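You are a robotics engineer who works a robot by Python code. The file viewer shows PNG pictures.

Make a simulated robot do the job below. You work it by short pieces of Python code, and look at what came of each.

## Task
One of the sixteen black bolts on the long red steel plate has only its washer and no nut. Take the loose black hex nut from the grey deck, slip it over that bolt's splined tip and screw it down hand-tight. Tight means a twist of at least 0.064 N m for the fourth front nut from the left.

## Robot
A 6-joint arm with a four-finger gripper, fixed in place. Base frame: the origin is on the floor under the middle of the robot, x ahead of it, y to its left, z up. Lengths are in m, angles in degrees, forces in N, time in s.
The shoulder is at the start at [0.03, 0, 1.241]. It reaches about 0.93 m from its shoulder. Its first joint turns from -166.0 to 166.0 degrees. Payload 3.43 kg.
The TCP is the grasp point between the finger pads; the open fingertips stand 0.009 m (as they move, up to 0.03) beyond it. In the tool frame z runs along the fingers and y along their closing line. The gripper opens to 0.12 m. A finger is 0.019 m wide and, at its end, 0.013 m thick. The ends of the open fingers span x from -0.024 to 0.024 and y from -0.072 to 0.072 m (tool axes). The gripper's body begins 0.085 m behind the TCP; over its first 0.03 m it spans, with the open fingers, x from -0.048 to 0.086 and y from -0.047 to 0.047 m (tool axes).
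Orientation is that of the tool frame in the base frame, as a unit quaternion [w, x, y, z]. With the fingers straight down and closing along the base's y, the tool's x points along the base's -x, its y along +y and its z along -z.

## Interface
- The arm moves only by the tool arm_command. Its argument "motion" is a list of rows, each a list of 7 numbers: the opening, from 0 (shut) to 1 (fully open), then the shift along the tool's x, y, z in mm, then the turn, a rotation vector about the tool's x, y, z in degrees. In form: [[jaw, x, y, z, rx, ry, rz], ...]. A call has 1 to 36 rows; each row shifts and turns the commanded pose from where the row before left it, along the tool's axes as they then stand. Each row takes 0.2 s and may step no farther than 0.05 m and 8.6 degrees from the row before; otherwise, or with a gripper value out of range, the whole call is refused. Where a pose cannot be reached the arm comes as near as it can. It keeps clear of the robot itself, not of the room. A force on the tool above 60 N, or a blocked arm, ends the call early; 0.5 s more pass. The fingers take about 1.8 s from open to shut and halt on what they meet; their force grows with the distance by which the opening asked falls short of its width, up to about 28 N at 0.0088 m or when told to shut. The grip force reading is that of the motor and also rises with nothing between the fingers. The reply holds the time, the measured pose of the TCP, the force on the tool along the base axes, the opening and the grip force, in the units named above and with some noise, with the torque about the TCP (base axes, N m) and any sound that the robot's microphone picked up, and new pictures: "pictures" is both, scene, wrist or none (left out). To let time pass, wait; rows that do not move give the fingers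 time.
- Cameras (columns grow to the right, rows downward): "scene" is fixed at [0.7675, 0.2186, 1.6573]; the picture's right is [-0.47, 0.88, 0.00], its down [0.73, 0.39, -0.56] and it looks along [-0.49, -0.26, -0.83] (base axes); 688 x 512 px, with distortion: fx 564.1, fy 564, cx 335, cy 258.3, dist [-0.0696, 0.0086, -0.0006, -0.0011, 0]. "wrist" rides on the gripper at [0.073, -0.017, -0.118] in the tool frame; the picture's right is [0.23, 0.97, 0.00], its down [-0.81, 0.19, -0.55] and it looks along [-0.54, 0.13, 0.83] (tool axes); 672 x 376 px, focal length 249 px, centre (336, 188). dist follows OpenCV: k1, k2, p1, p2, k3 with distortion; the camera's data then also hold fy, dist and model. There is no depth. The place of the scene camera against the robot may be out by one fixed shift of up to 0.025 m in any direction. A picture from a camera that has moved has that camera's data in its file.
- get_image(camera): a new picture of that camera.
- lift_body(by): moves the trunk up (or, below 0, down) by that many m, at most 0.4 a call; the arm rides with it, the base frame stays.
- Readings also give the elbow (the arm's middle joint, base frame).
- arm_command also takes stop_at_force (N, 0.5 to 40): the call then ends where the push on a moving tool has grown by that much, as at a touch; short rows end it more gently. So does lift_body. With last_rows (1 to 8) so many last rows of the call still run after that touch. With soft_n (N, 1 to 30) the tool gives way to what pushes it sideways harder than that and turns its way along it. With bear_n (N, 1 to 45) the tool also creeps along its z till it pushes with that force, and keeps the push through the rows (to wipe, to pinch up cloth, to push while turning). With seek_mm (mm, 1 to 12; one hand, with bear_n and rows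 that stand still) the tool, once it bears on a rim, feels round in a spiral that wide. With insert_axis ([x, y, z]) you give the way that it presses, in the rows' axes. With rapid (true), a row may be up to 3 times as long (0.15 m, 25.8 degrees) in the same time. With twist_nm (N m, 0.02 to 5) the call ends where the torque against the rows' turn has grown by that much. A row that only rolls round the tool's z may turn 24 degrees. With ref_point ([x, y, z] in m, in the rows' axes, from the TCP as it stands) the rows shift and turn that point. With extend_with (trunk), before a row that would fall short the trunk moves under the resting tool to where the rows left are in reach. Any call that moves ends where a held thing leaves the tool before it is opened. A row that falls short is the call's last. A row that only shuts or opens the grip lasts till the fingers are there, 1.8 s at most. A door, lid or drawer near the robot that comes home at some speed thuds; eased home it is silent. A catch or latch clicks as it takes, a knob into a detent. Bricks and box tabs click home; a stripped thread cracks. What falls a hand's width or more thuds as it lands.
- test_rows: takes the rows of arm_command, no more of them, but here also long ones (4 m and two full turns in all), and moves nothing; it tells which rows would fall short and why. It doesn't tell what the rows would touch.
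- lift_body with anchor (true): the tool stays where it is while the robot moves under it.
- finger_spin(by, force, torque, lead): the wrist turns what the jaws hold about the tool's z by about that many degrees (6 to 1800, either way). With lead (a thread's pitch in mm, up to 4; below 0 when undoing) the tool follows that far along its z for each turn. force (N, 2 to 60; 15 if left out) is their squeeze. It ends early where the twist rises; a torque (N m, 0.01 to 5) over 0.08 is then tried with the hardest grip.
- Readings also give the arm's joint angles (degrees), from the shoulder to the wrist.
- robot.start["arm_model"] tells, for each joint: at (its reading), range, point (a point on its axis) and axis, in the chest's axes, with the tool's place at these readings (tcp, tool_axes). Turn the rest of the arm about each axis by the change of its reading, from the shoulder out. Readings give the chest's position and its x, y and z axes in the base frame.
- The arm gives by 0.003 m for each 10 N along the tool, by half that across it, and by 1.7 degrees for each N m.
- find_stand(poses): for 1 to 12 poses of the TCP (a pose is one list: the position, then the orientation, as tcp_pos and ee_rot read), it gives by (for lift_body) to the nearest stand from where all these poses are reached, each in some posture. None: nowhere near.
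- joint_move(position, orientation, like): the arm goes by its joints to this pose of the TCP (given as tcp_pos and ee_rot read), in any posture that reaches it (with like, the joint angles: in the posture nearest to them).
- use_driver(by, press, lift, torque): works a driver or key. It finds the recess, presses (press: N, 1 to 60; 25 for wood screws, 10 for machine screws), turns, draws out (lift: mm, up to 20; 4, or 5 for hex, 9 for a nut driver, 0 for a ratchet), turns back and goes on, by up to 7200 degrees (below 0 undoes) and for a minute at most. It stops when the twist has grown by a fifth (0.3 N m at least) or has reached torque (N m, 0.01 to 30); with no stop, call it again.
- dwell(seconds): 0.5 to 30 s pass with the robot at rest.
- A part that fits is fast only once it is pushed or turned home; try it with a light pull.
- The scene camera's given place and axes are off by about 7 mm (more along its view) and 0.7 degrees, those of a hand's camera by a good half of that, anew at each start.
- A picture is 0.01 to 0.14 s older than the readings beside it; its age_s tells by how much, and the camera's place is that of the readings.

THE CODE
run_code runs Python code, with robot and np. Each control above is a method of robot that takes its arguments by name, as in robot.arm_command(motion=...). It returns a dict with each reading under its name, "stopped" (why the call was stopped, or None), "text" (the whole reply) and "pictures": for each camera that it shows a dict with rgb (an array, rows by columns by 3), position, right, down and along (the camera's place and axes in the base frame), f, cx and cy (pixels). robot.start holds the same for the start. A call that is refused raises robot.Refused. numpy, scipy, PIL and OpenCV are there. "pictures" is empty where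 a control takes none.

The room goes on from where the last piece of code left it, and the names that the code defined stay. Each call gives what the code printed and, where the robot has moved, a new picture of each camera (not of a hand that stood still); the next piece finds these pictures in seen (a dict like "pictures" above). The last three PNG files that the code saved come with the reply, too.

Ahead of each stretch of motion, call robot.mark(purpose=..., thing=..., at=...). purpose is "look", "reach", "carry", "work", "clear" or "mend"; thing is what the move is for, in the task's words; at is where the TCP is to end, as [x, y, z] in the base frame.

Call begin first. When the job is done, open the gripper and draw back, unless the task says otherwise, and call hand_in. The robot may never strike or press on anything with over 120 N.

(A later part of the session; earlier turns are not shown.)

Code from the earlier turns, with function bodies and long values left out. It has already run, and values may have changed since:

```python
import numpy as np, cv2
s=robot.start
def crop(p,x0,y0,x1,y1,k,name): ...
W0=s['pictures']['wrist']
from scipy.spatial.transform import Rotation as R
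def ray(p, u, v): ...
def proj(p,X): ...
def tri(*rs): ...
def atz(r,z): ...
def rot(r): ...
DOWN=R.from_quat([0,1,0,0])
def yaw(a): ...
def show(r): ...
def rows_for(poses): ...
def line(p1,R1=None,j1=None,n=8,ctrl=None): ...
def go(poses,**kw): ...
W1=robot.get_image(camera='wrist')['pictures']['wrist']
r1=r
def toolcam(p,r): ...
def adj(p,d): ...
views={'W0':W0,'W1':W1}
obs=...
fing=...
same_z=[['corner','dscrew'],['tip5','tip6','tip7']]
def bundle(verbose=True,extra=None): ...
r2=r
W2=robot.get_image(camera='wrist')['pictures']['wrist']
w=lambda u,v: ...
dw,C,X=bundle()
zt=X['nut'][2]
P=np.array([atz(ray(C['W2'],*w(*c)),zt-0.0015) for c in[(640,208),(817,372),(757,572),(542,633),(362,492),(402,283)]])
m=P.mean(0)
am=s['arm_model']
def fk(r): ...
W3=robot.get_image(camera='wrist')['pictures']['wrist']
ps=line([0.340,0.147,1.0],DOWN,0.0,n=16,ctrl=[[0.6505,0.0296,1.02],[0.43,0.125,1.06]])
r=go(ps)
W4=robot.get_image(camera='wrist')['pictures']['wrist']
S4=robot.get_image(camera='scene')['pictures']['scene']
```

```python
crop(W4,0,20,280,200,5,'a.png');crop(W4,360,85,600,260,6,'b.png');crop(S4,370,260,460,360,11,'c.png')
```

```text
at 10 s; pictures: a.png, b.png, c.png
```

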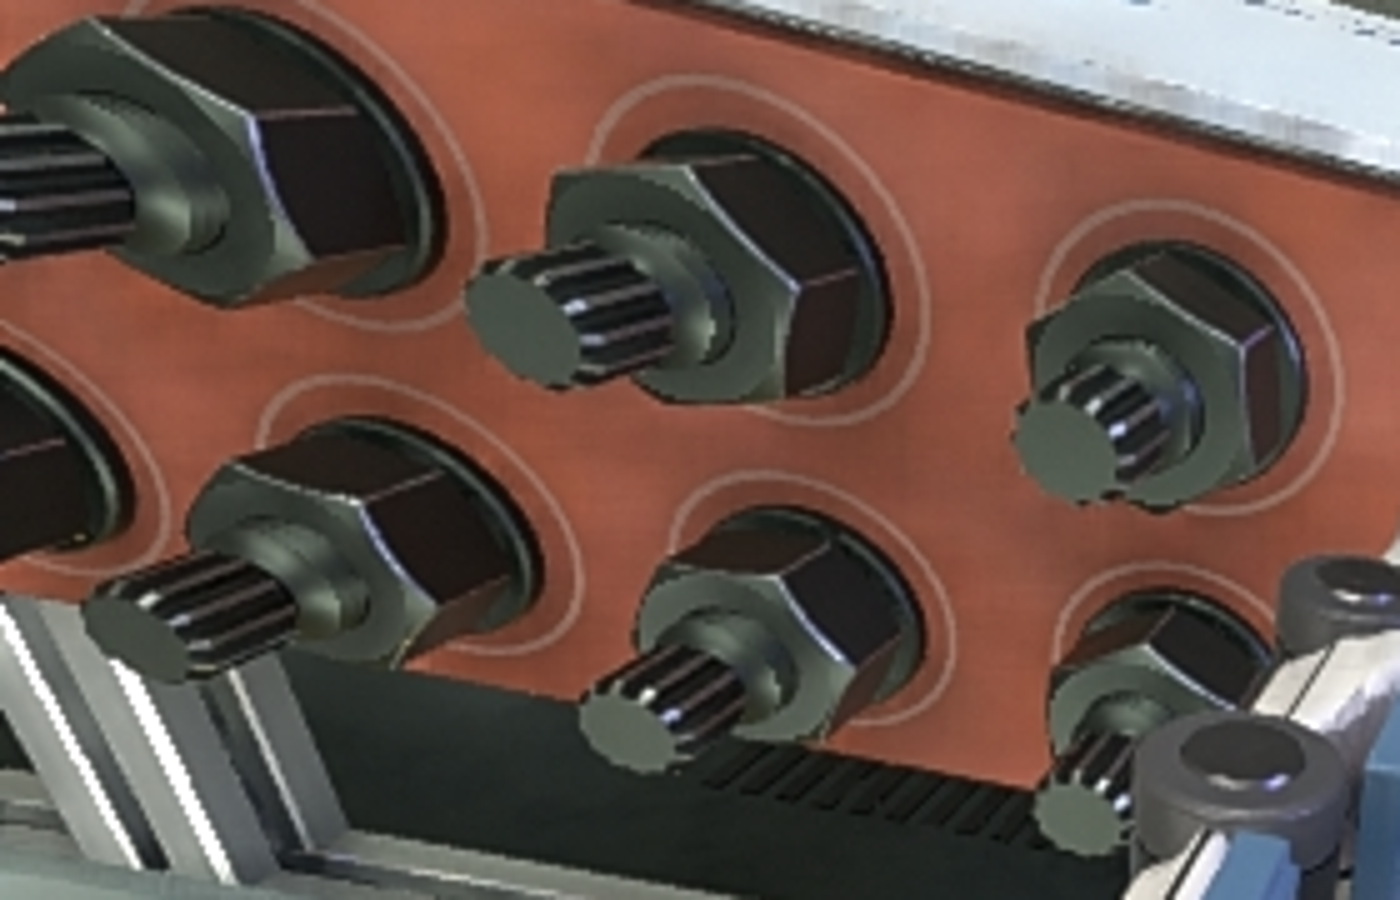

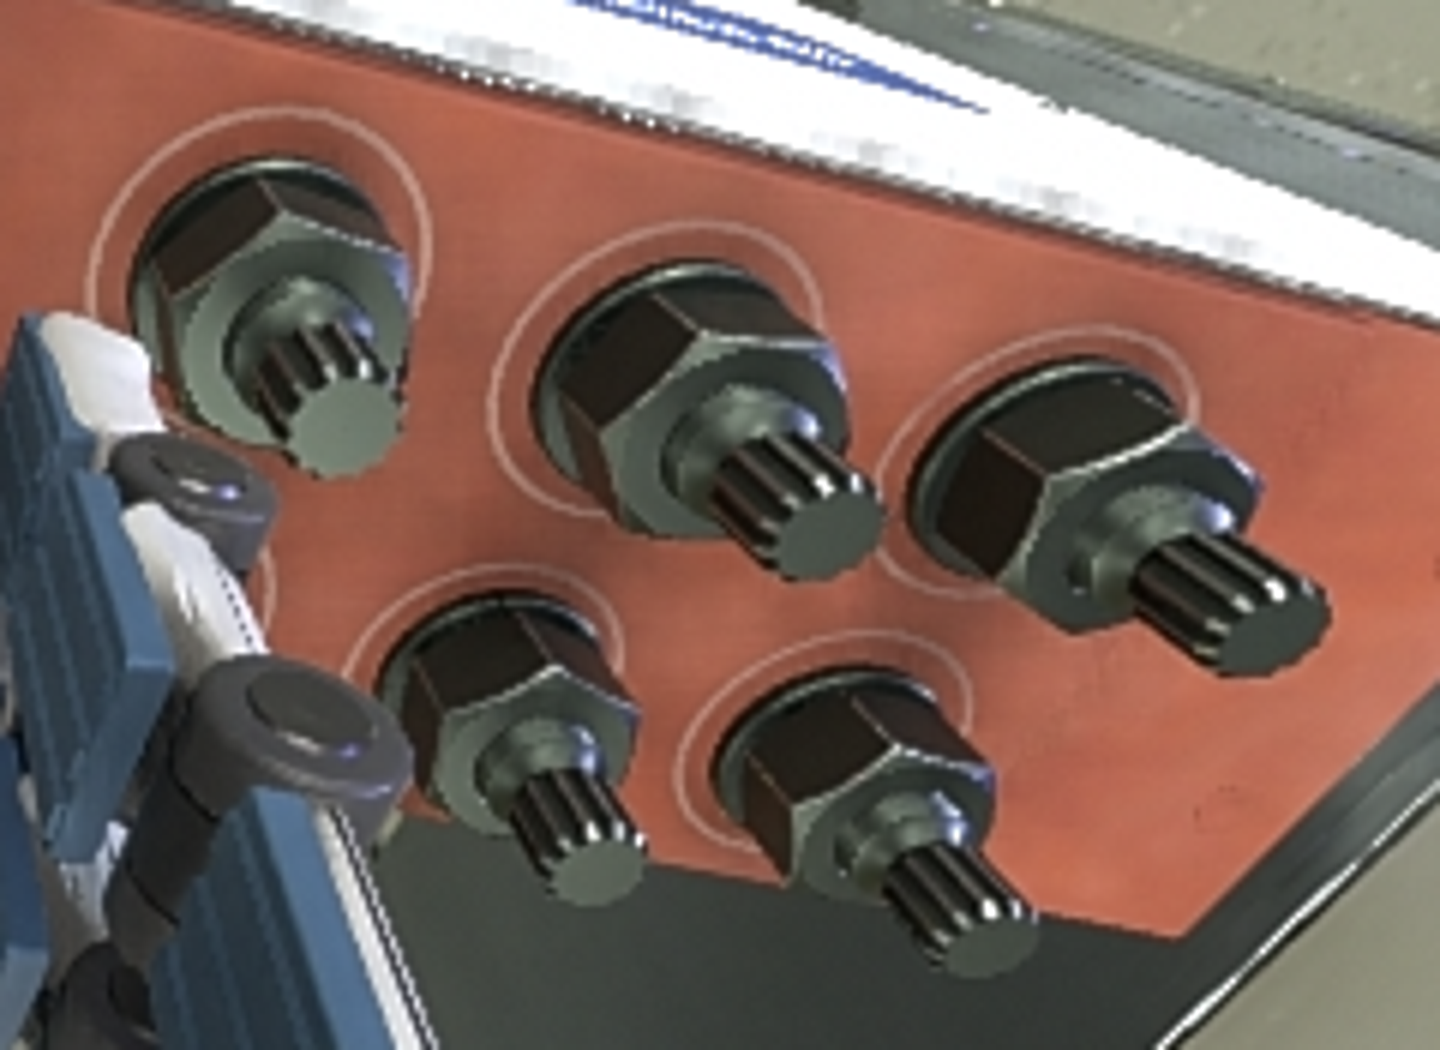

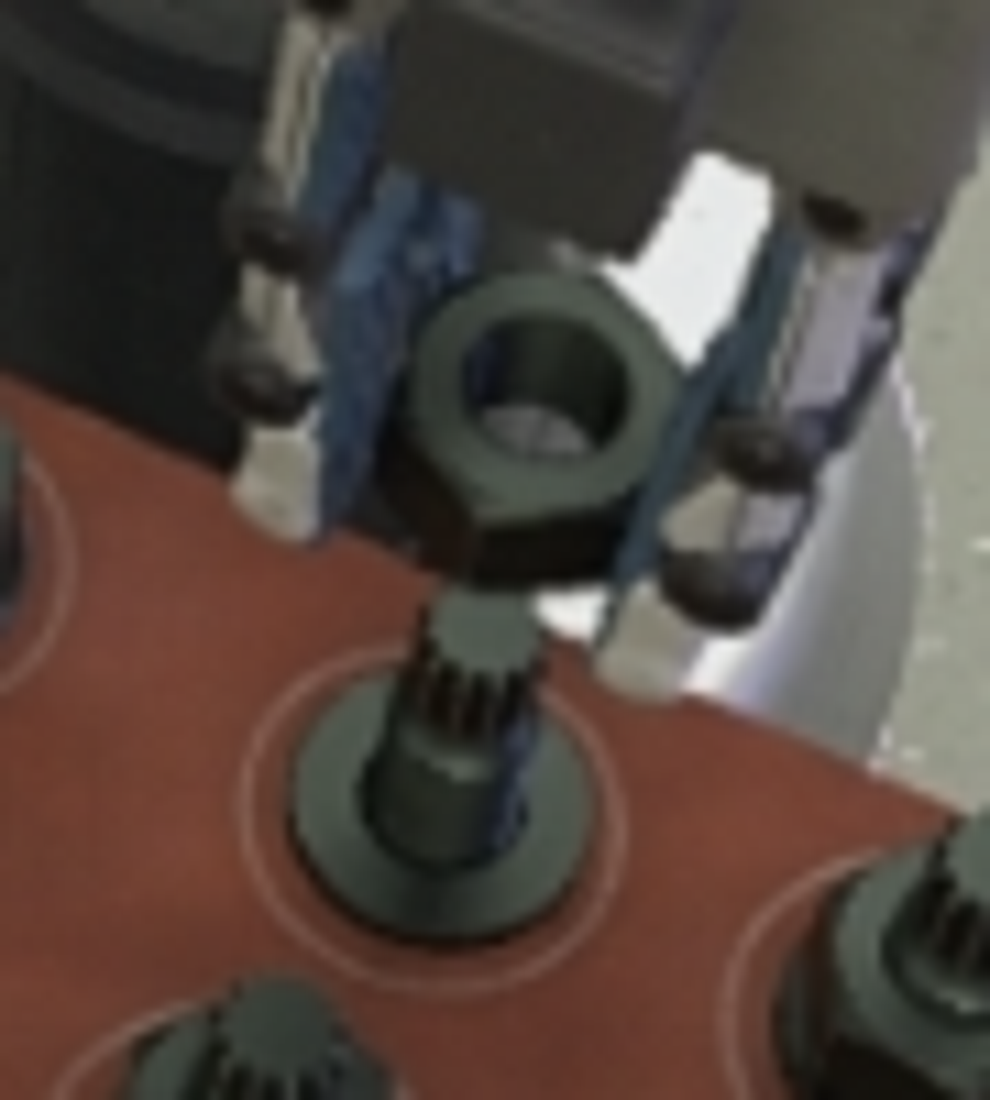

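```python
views['W4']=W4
a=lambda u,v:(u/5,20+v/5);b=lambda u,v:(360+u/6,85+v/6);sc=lambda u,v:(200+u/3,210+v/3);w4=lambda u,v:(255+u/7,70+v/7);s4=lambda u,v:(370+u/11,260+v/11);s7=lambda u,v:(340+u/7,280+v/7)
obs['n3']={'S':sc(353,188),'W4':a(523,332)}
obs['n4']={'S':s7(145,88),'W4':a(1066,451)}
obs['n6']={'S':s7(847,407),'W4':b(343,428)}
obs['n7']={'S':sc(931,449),'W4':b(831,537)}
obs['n8']={'S':sc(1082,517),'W4':b(1275,636)}
obs['tip2']={'S':sc(162,227),'W4':a(137,639)}
obs['tip3']={'S':sc(288,288),'W4':a(628,731)}
obs['tip4']={'S':sc(420,351),'W4':a(1079,819)}
obs['tip7']['W4']=b(597,872)
obs['tip8']={'S':sc(1041,641),'W4':b(990,946)}
obs['tip5']['W4']=w4(412,933)
obs['held']={'S':s4(546,383),'W4':w4(494,748)}
obs['ring']={'S':s4(433,818),'W4':w4(526,310)}
obs['wash']={'S':s4(441,800),'W4':w4(531,322)}
obs['n5']={'S':s4(484,632),'W4':w4(520,468)}
same_z[1]=['tip5','tip6','tip7','tip8','tip2','tip3','tip4','n3','n4','n5','n6','n7','n8']
fing.append((0.0353,None,[w(400,186),None,None,None,w(866,298),None,None,None]))
dw,C,X=bundle()
def circ(cam,pts,z):
    P=np.array([atz(ray(cam,*p),z)[:2] for p in pts])
    A=np.c_[2*P,np.ones(len(P))];c=np.linalg.lstsq(A,(P**2).sum(1),rcond=None)[0]
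    return c[:2].round(4),round(2*np.sqrt(c[2]+c[0]**2+c[1]**2),4)
for z in(0.012,0.014,0.016,0.018):
    print(z,circ(C['T'],[w4(361,748),w4(627,748),w4(494,636),w4(494,867)],z),circ(C['T'],[w4(286,745),w4(701,745),w4(494,563),w4(494,922)],z))
```

```text
cost 26.938430551438486 119
dw [ 6.5 -2.5  4.2] [ 0.32 -0.33 -0.33] ds [16.4 -8.9  2.7] [ 0.79  0.47 -0.08] [0.0233 0.0046 0.0001] [0.0087 0.0259 0.0281 0.0293]
nut [0.6499 0.0292 0.8394] [0.9 0.5 1.9] {'S': [0.2, -0.1], 'W0': [-0.1, -0.1], 'W1': [0.1, 0.2], 'W2': [-0.1, -0.1]}
corner [0.5751 0.1142 0.8178] [0.7 0.7 1.8] {'S': [-0.2, 0.5], 'W0': [-0.2, -0.4], 'W1': [0.4, 0.7], 'W2': [0.1, -0.3], 'W3': [-0.3, -0.2]}
dscrew [0.5991 0.0886 0.8172] [0.7 0.6 1.8] {'S': [0.1, -0.3], 'W1': [-0.4, -0.8], 'W2': [-0.3, 0.5], 'W3': [0.6, 0.2]}
screw1 [ 0.6857 -0.1606  0.8946] [0.9 1.  1.7] {'S': [0.1, 0.0], 'W0': [-0.1, 0.0], 'W1': [-0.0, 0.0]}
screw2 [ 0.8415 -0.2225  0.8768] [2.  1.7 2. ] {'W0': [-0.0, -0.1], 'W1': [0.0, 0.0]}
vent [ 0.7307 -0.1661  0.8885] [1.1 1.  1.7] {'S': [-0.0, 0.1], 'W0': [0.1, -0.3], 'W1': [-0.0, 0.1]}
pin [ 0.8477 -0.0283  0.8922] [2.9 0.9 2.4] {'W0': [-0.1, -0.1], 'W1': [0.0, 0.1]}
foot [0.7741 0.81   0.009 ] [3.7 7.9 9.5] {'W0': [-0.1, -0.1], 'W1': [0.1, 0.3], 'W2': [0.1, -0.2], 'W3': [-0.2, 0.0]}
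cab [0.7998 0.5684 0.4689] [4.3 9.1 9.4] {'W0': [0.0, 1.5], 'W1': [-0.4, -0.4], 'W2': [0.2, -0.2], 'W3': [0.1, -0.0]}
cab2 [0.7903 0.5391 0.8462] [2.5 4.9 3. ] {'W0': [-0.2, 0.3], 'W1': [0.1, -0.2]}
tip6 [0.4046 0.2218 0.924 ] [0.9 0.8 1.5] {'S': [-0.2, 0.2], 'W0': [0.1, -0.1]}
tip7 [0.4044 0.297  0.9238] [0.9 0.9 1.5] {'S': [-0.0, 0.0], 'W0': [-0.0, -0.2], 'W4': [0.0, 0.2]}
tip5 [0.4044 0.1475 0.9241] [0.8 0.6 1.4] {'S': [-0.2, 0.0], 'W0': [-0.1, 0.2], 'W4': [0.2, -0.4]}
n3 [ 0.3375 -0.0169  0.9243] [0.8 0.8 1.5] {'S': [-0.1, 0.3], 'W4': [0.0, -0.1]}
n4 [0.3372 0.0581 0.924 ] [0.8 0.7 1.5] {'S': [-0.0, -0.1], 'W4': [0.0, 0.1]}
n6 [0.3373 0.222  0.9239] [0.8 0.8 1.5] {'S': [0.2, -0.2], 'W4': [-0.1, 0.1]}
n7 [0.3368 0.2971 0.9242] [0.9 1.  1.5] {'S': [0.0, 0.1], 'W4': [-0.0, -0.1]}
n8 [0.3367 0.3717 0.9241] [1.  1.2 1.5] {'S': [-0.0, 0.0], 'W4': [0.0, -0.0]}
tip2 [ 0.4042 -0.0917  0.9242] [0.9 1.  1.5] {'S': [-0.1, -0.0], 'W4': [0.1, -0.0]}
tip3 [ 0.4041 -0.017   0.9239] [0.9 0.8 1.5] {'S': [-0.0, -0.2], 'W4': [0.0, 0.1]}
tip4 [0.4044 0.058  0.9239] [0.8 0.7 1.5] {'S': [0.1, -0.0], 'W4': [-0.1, 0.1]}
tip8 [0.4035 0.3713 0.9241] [1.  1.1 1.5] {'S': [-0.1, 0.1], 'W4': [0.1, -0.0]}
held [0.3373 0.147  0.9869] [0.8 0.6 1.6] {'S': [0.0, 0.0], 'W4': [-0.0, -0.0]}
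ring [0.3371 0.1465 0.8657] [0.9 0.8 2. ] {'S': [-0.1, -0.0], 'W4': [0.0, 0.0]}
wash [0.3369 0.1472 0.8714] [0.9 0.7 1.9] {'S': [0.1, 0.0], 'W4': [-0.1, -0.0]}
n5 [0.3378 0.1474 0.9237] [0.8 0.7 1.5] {'S': [0.2, -0.3], 'W4': [-0.1, 0.2]}
0.012 (array([0.    , 0.0001]), np.float64(0.0223)) (array([0.0002, 0.    ]), np.float64(0.0346))
0.014 (array([-0.0012,  0.0003]), np.float64(0.0227)) (array([-0.001 ,  0.0002]), np.float64(0.0352))
0.016 (array([-0.0023,  0.0004]), np.float64(0.023)) (array([-0.0021,  0.0004]), np.float64(0.0358))
0.018 (array([-0.0035,  0.0006]), np.float64(0.0234)) (array([-0.0033,  0.0005]), np.float64(0.0363))
at 10 s; pictures: none, as the robot has not moved
```

```python
robot.mark(purpose='carry',thing='loose black hex nut',at=[0.3397,0.147,0.964])
r=go(line([0.3397,0.147,0.964],DOWN,0.0,n=4));r5=r
W5=robot.get_image(camera='wrist')['pictures']['wrist'];S5=robot.get_image(camera='scene')['pictures']['scene']
print({k:v for k,v in W5.items() if k!='rgb'})
crop(W5,0,40,280,220,5,'a.png');crop(W5,360,105,640,285,5,'b.png');crop(S5,370,260,460,360,11,'c.png')
```

```text
time_s: 10.8
tcp_pos: [0.3396, 0.147, 0.9631]
ee_rot: [0.0, 0.001, 1.0, 0.0]
wrist_force: [0.0, 0.4, -1.6]
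ft_torque: [0.02, 0.03, -0.01]
opening: 0.0353
gripper_force: 27.7
joint angles: [-25.3, 33.0, 0.0, 132.1, 0.2, 14.9, 25.1]
elbow: [0.2326, 0.098, 1.5156]
joints allow a turn about the tool's z of: [150.0, -200.0]
trunk travel left (down, up): [-0.152, 0.288]
chest position: [-0.0006, 0.0009, 1.2409]
chest axes: [[1.0, 0.0, -0.0002], [0.0, 1.0, -0.0001], [0.0002, 0.0001, 1.0]]
{'position': array([0.2663, 0.1307, 1.0799]), 'right': array([-2.275e-01,  9.738e-01,  6.000e-04]), 'down': array([0.8128, 0.1896, 0.5508]), 'along': array([ 0.5363,  0.1258, -0.8346]), 'f': 248.6, 'cx': 336.0, 'cy': 188.0, 'age_s': 0.044}
at 11 s; pictures: scene, wrist, a.png, b.png, c.png
```

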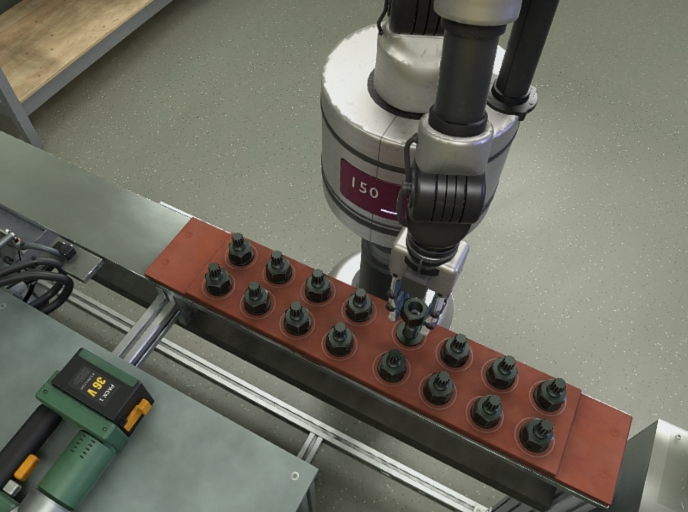

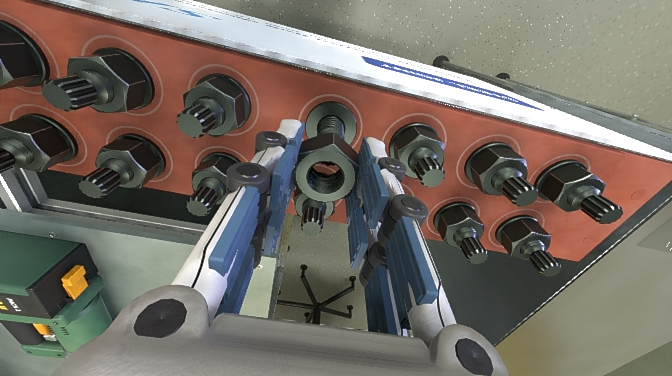

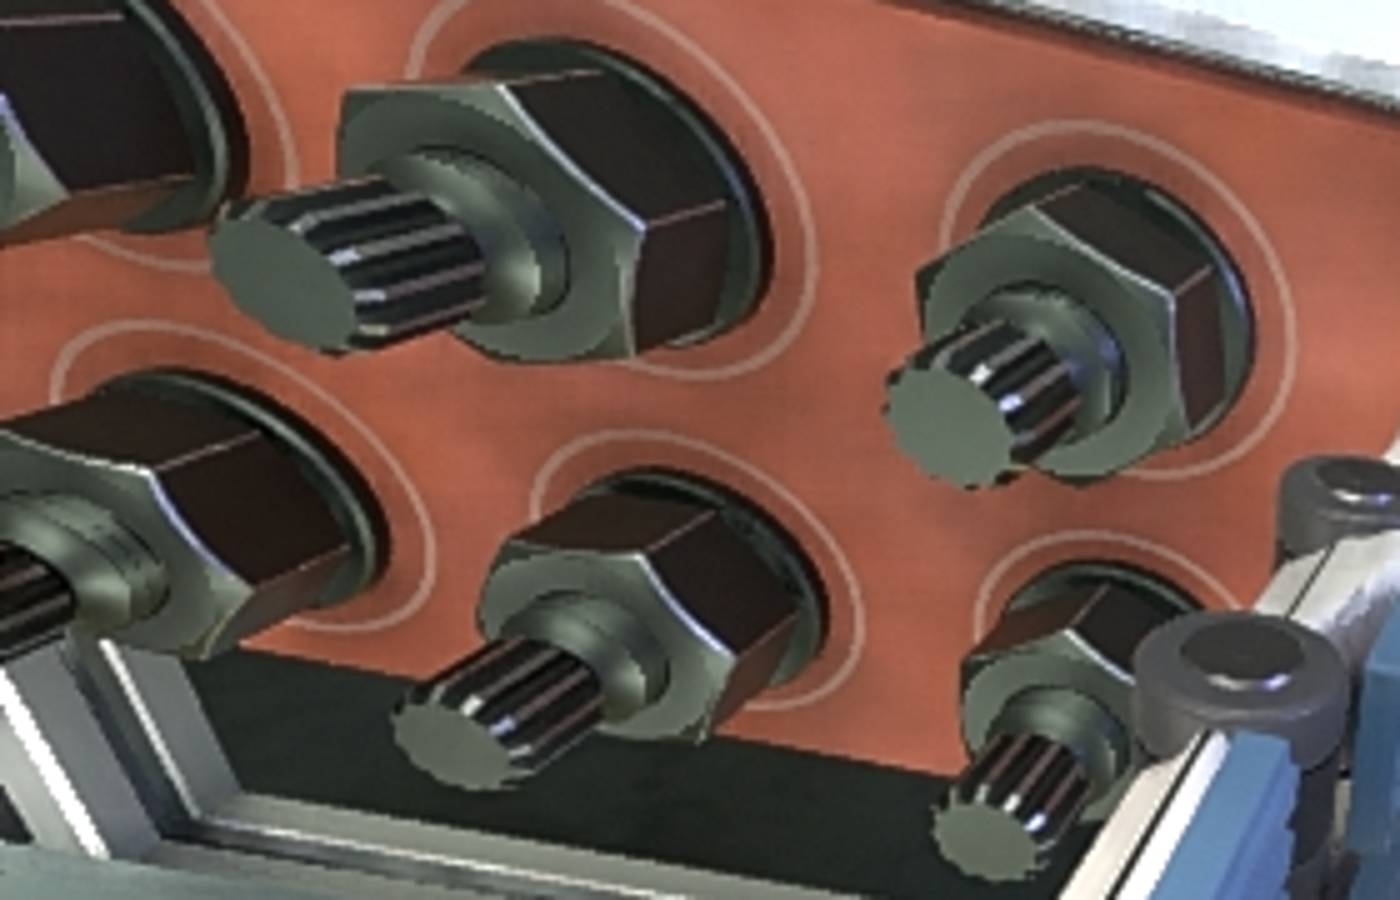

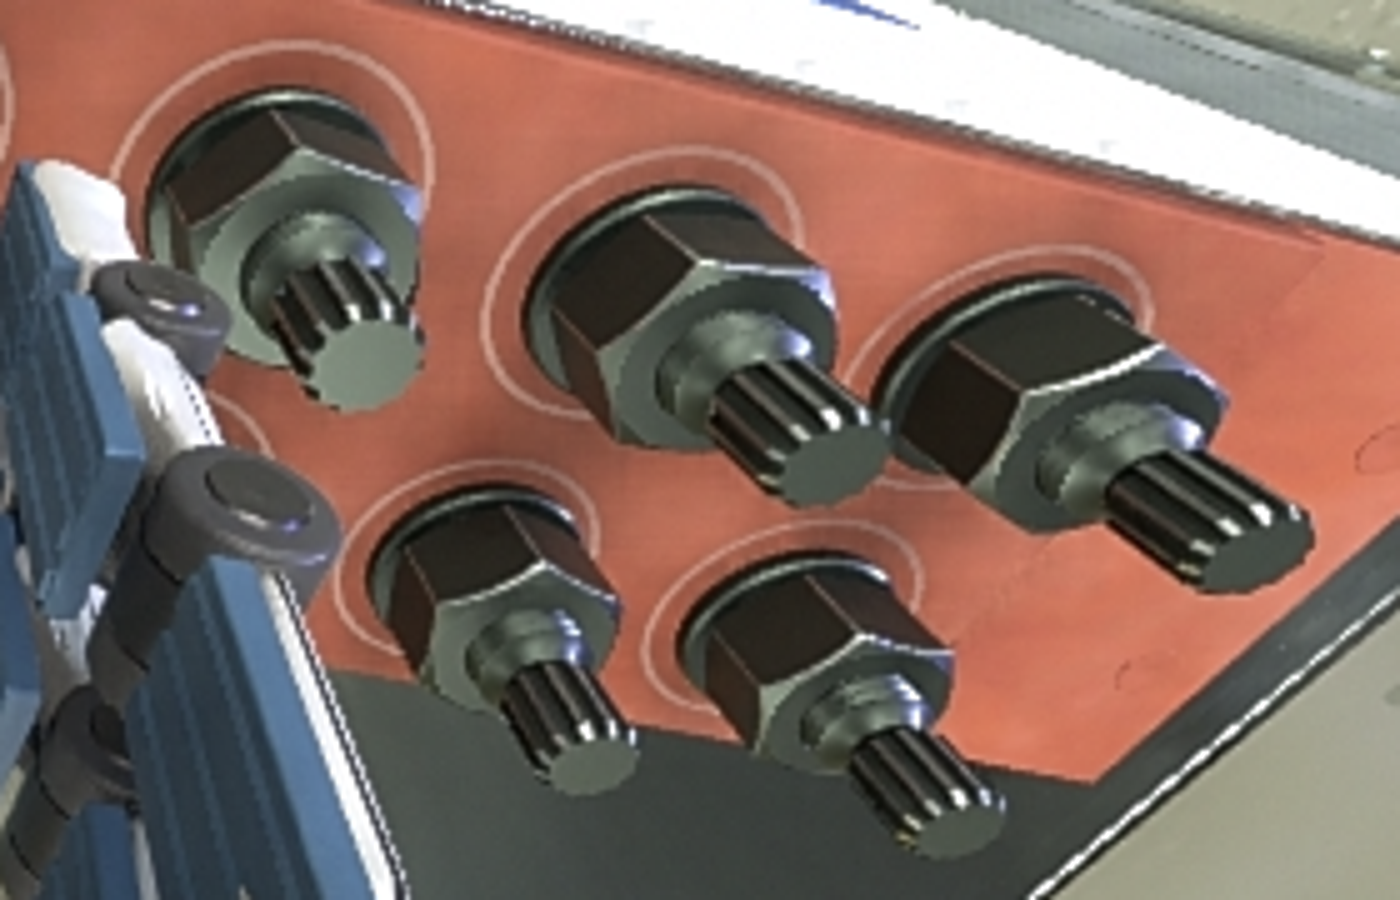

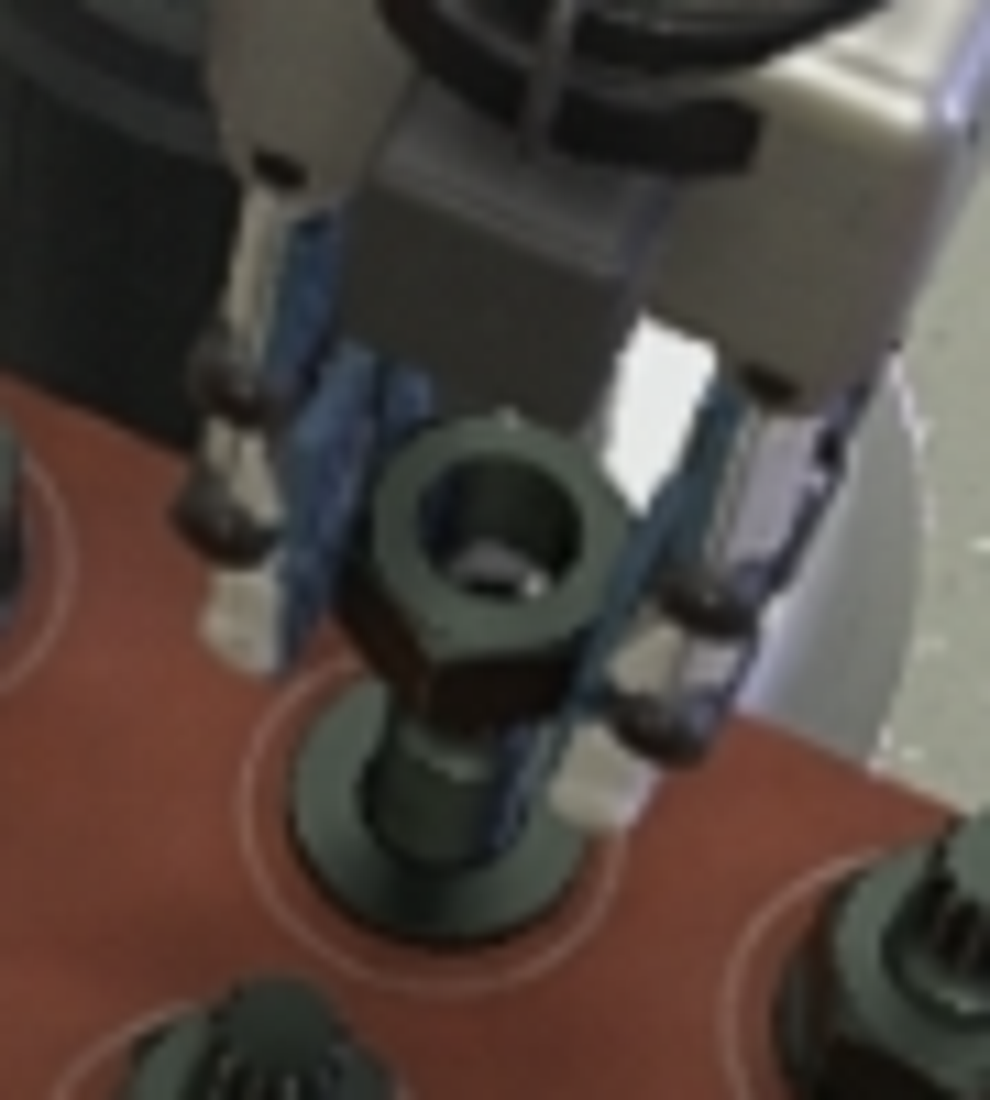

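```python
views['W5']=W5
a=lambda u,v:(u/5,40+v/5);b=lambda u,v:(360+u/5,105+v/5)
for k,v in dict(n3=a(283,285),n4=a(950,428),tip3=a(450,746),tip4=a(986,840),n6=b(366,364),n7=b(835,466),n8=b(1256,556),tip7=b(592,766),tip8=b(957,831)).items():obs[k]['W5']=v
obs['held5']={'S':s4(502,529),'W5':w4(494,748)}
dw,C,X=bundle(False)
for k in('n4','n5','n6','ring','wash','held','held5'):print(k,X[k].round(4))
def to_tool(cam,P):
    M=np.array([cam['right'],cam['down'],cam['along']]);T=C['T'];Mt_=np.array([T['right'],T['down'],T['along']])
    return ((P-cam['position'])@M.T@Mt_+T['position'])
for k in('n5','wash','held5'):print(k,(to_tool(C['W5'],X[k])*1000).round(1))
print((to_tool(C['W5'],(X['n4']*75+X['n6']*89)/164)*1000).round(1))
for k in('n5','wash','held'):print(k,(to_tool(C['W4'],X[k])*1000).round(1))
for v in views:print(v,(C[v]['position']-adj(views[v],dw)['position']).round(4))
crop(W5,255,70,405,220,7,'a.png')
```

```text
n4 [0.3371 0.0585 0.9239]
n5 [0.3377 0.1478 0.9235]
n6 [0.3371 0.2227 0.9238]
ring [0.337  0.1469 0.8655]
wash [0.3368 0.1476 0.8713]
held [0.3372 0.1473 0.9869]
held5 [0.3382 0.1467 0.9505]
n5 [ 1.5  1.  38.6]
wash [ 2.3  0.8 90.9]
held5 [ 1.  -0.1 11.6]
[ 2.1  0.8 38.3]
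n5 [ 0.3  0.3 75.2]
wash [  1.2   0.2 127.5]
held [ 0.9 -0.1 11.9]
W0 [-0.     -0.0004 -0.0001]
W1 [0.0002 0.0001 0.0001]
W2 [ 0.     -0.0003 -0.    ]
W3 [-0.0003  0.0004  0.0001]
W4 [-0.0001  0.0006 -0.    ]
W5 [ 0.0001 -0.0004 -0.    ]
at 11 s; pictures: a.png
```

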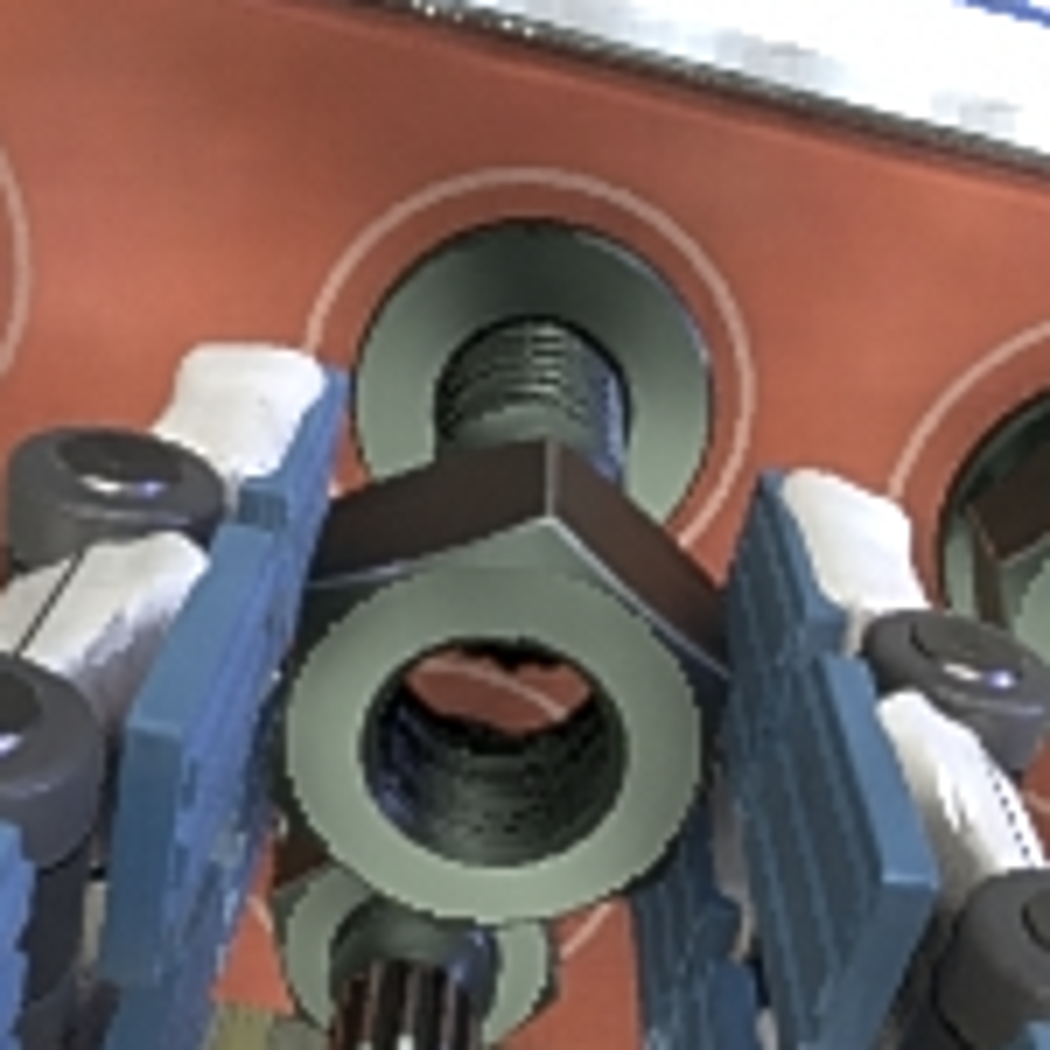

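```python
robot.mark(purpose='carry',thing='loose black hex nut',at=[0.3385,0.1478,0.932])
ps=[(np.array([0.3385,0.1478,z]),DOWN,0.0) for z in(0.961,0.956,0.951,0.946,0.942,0.939,0.937,0.9355,0.934,0.9325,0.931,0.9295,0.928,0.9265,0.925)]
r=go(ps,stop_at_force=4);r6=r
W6=robot.get_image(camera='wrist')['pictures']['wrist'];S6=robot.get_image(camera='scene')['pictures']['scene']
print({k:v for k,v in W6.items() if k!='rgb'})
crop(W6,255,70,405,220,7,'a.png');crop(S6,370,260,460,360,11,'c.png')
```

```text
time_s: 13.2
tcp_pos: [0.3381, 0.1484, 0.9345]
ee_rot: [0.0, 0.001, 1.0, 0.0]
wrist_force: [-0.4, -0.4, -0.6]
ft_torque: [0.0, 0.01, 0.01]
opening: 0.0353
gripper_force: 28.3
joint angles: [-25.6, 37.9, 0.0, 131.6, 0.4, 10.6, 25.3]
elbow: [0.2491, 0.1073, 1.4977]
joints allow a turn about the tool's z of: [150.0, -200.0]
trunk travel left (down, up): [-0.152, 0.288]
chest position: [-0.0008, 0.0008, 1.2409]
chest axes: [[1.0, 0.0, 0.0], [0.0, 1.0, 0.0], [0.0, 0.0, 1.0]]
stopped in row 10: the force on the tool changed by as much as was asked; the commanded pose now lies on the row's line, as far along as the tool got
{'position': array([0.2654, 0.1309, 1.0514]), 'right': array([-0.2288,  0.9735,  0.0023]), 'down': array([0.8115, 0.1893, 0.5529]), 'along': array([ 0.5378,  0.1283, -0.8333]), 'f': 248.6, 'cx': 336.0, 'cy': 188.0, 'age_s': 0.027}
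at 13 s; pictures: scene, wrist, a.png, c.png
```

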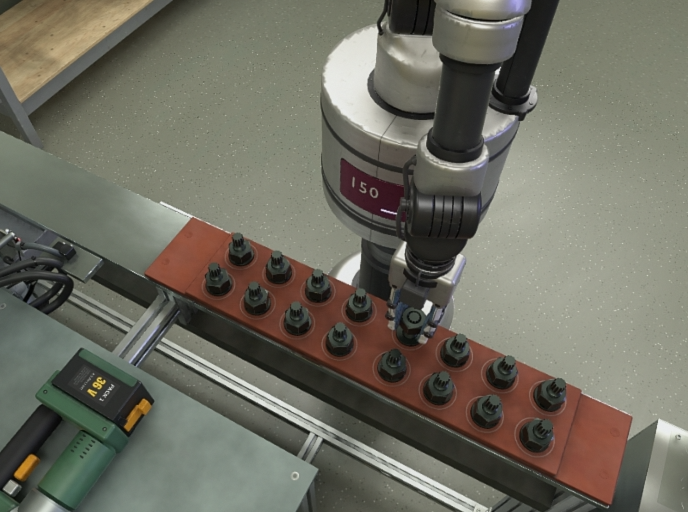

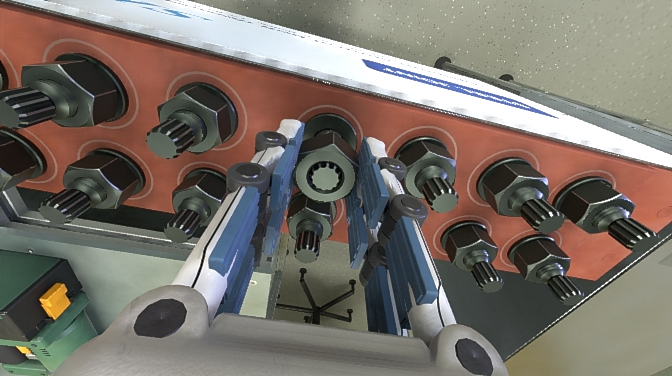

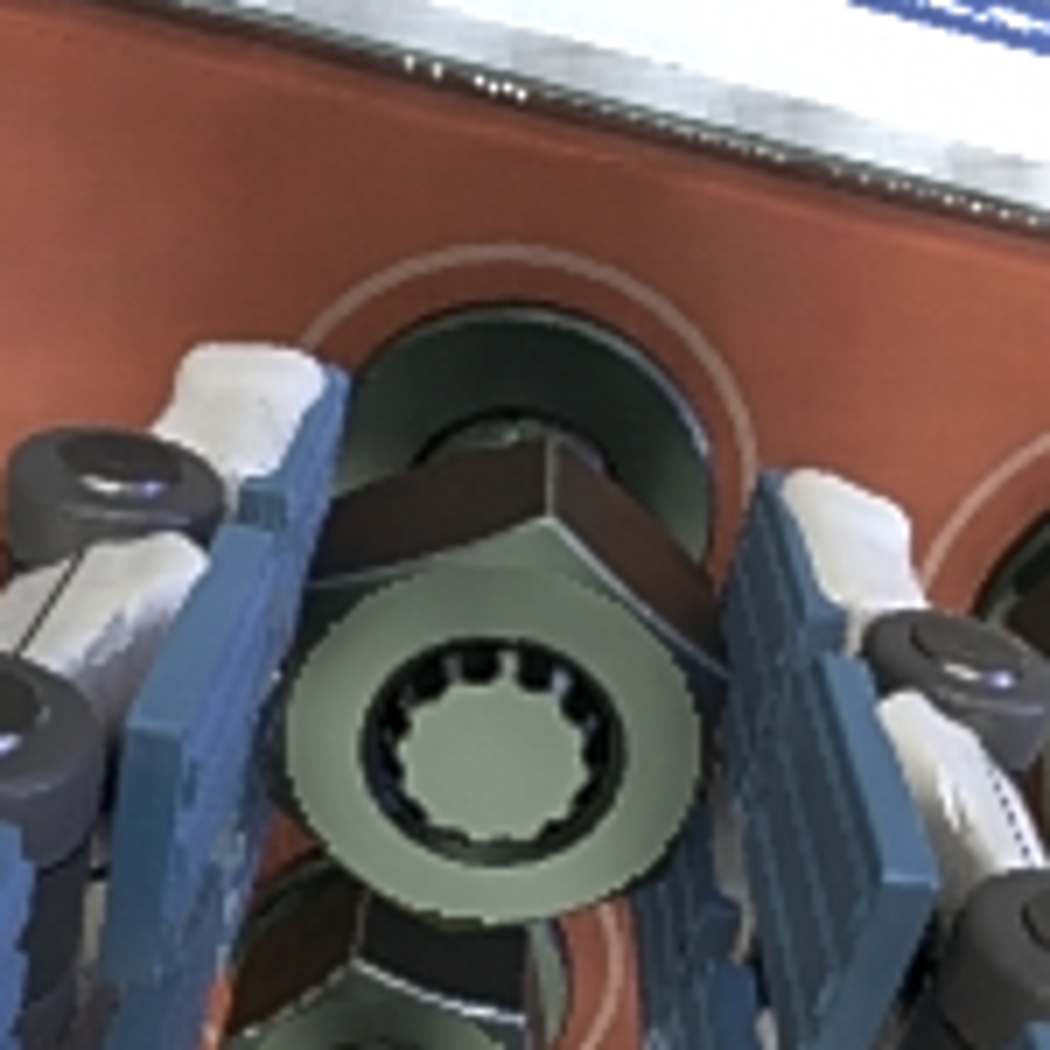

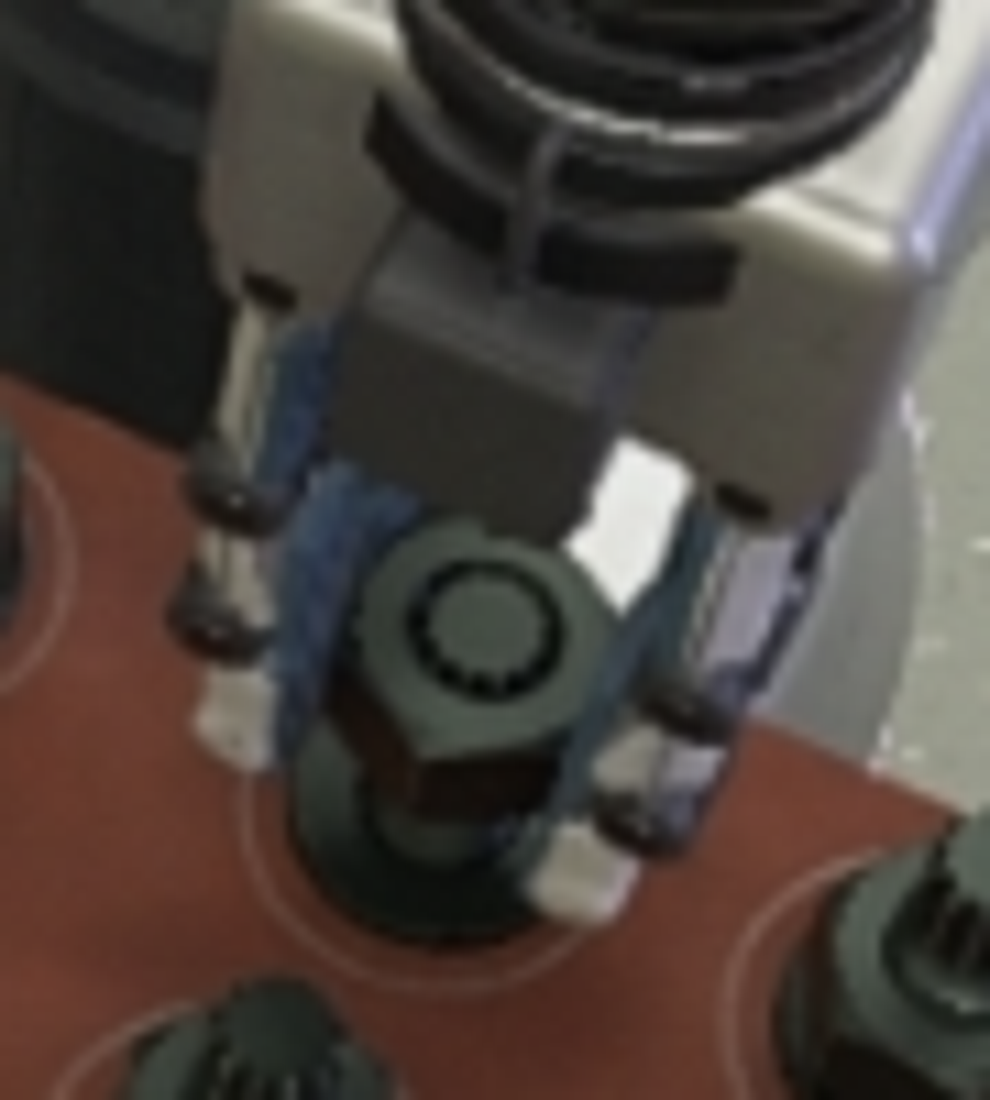

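```python
robot.mark(purpose='work',thing='black hex nut',at=[0.3385,0.1478,0.9295])
r=robot.finger_spin(by=720,force=15,torque=0.15,lead=2.5);show(r);r7=r
W7=robot.get_image(camera='wrist')['pictures']['wrist'];S7=robot.get_image(camera='scene')['pictures']['scene']
print({k:v for k,v in W7.items() if k!='rgb'})
crop(W7,255,70,405,220,7,'a.png');crop(S7,370,260,460,360,11,'c.png')
```

```text
time_s: 42.4
tcp_pos: [0.3373, 0.1476, 0.9307]
ee_rot: [0.002, 0.003, 1.0, 0.007]
wrist_force: [-0.1, 0.0, 0.2]
mean force: [0.14, 0.08, -0.12]
ft_torque: [0.0, -0.02, 0.01]
opening: 0.0546
gripper_force: 0.1
joint angles: [-25.2, 38.5, 0.0, 132.1, 3.9, 8.8, 21.6]
elbow: [0.2545, 0.1063, 1.4928]
trunk travel left (down, up): [-0.152, 0.288]
chest position: [-0.0008, 0.0008, 1.2409]
chest axes: [[1.0, 0.0, 0.0], [0.0, 1.0, 0.0], [0.0, 0.0, 1.0]]
fingers rolled: 720.0
strokes: 6
{'position': array([0.2635, 0.1298, 1.047 ]), 'right': array([-0.2247,  0.9743,  0.0113]), 'down': array([0.8091, 0.18  , 0.5595]), 'along': array([ 0.5431,  0.1349, -0.8287]), 'f': 248.6, 'cx': 336.0, 'cy': 188.0, 'age_s': 0.02}
at 42 s; pictures: scene, wrist, a.png, c.png
```

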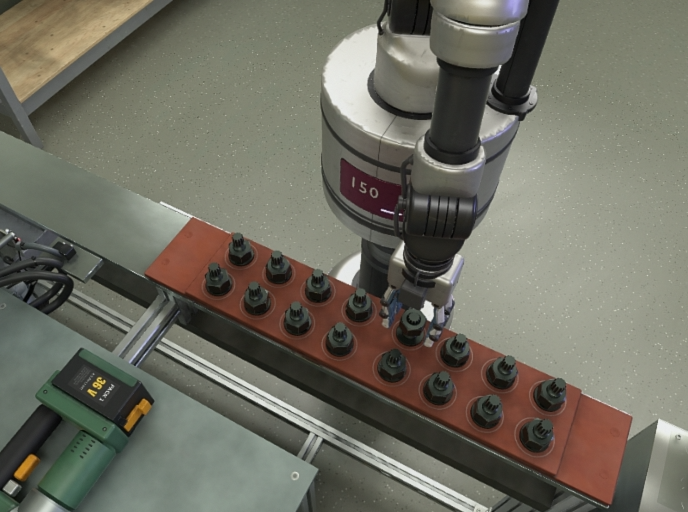

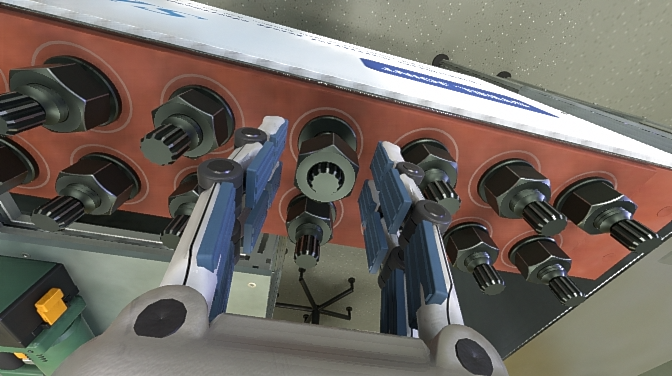

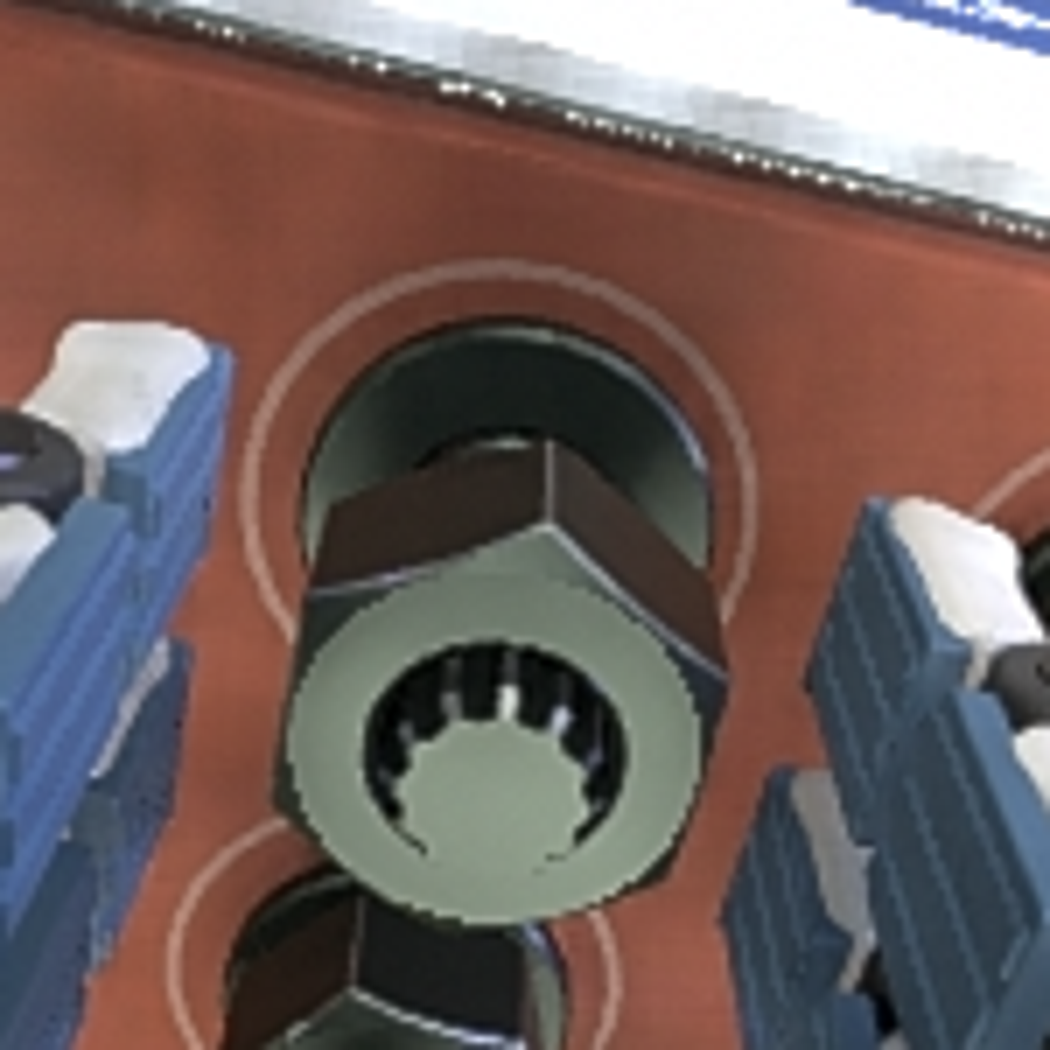

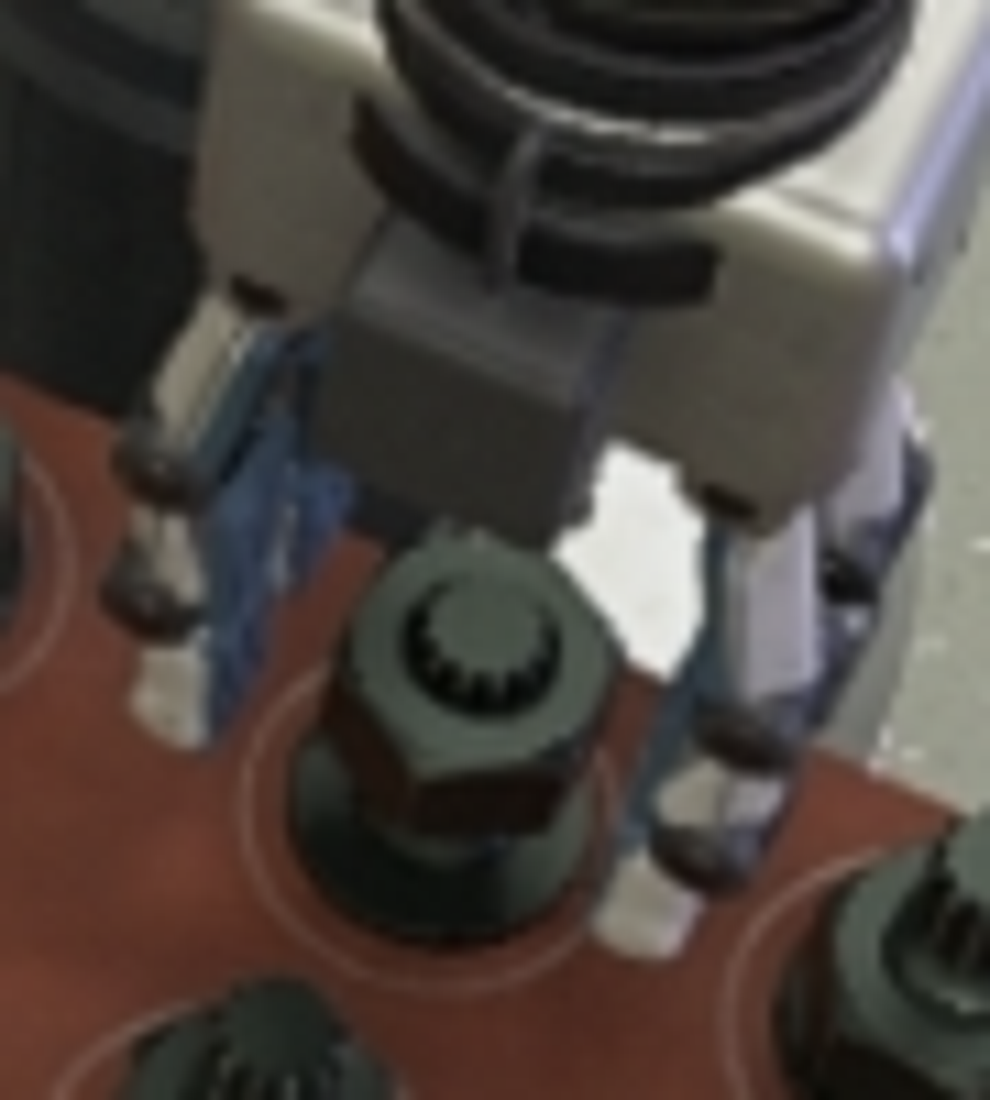

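```python
robot.mark(purpose='work',thing='black hex nut',at=[0.338,0.1478,0.918])
r=robot.finger_spin(by=1800,force=15,torque=0.15,lead=2.5);show(r);r8=r
W8=robot.get_image(camera='wrist')['pictures']['wrist'];S8=robot.get_image(camera='scene')['pictures']['scene']
print({k:v for k,v in W8.items() if k!='rgb'})
crop(W8,255,70,405,220,7,'a.png');crop(S8,370,260,460,360,11,'c.png')
```

```text
time_s: 101.7
tcp_pos: [0.3382, 0.1485, 0.9221]
ee_rot: [0.002, 0.912, 0.411, 0.006]
wrist_force: [-0.5, -0.2, 0.3]
mean force: [-0.57, 0.48, -0.93]
ft_torque: [-0.01, 0.0, 0.02]
opening: 0.0546
gripper_force: 0.0
joint angles: [-25.8, 39.9, 0.0, 131.9, -0.9, 7.5, 158.3]
elbow: [0.2601, 0.1121, 1.4871]
trunk travel left (down, up): [-0.152, 0.288]
chest position: [-0.0008, 0.0009, 1.2409]
chest axes: [[1.0, 0.0, 0.0], [0.0, 1.0, -0.0001], [0.0, 0.0001, 1.0]]
fingers rolled: 1570.0
strokes: 10
{'position': array([0.3703, 0.2141, 1.0396]), 'right': array([ 0.8806, -0.474 ,  0.0079]), 'down': array([-0.4008, -0.7355,  0.5463]), 'along': array([-0.253 , -0.4843, -0.8375]), 'f': 248.6, 'cx': 336.0, 'cy': 188.0, 'age_s': 0.039}
at 102 s; pictures: scene, wrist, a.png, c.png
```

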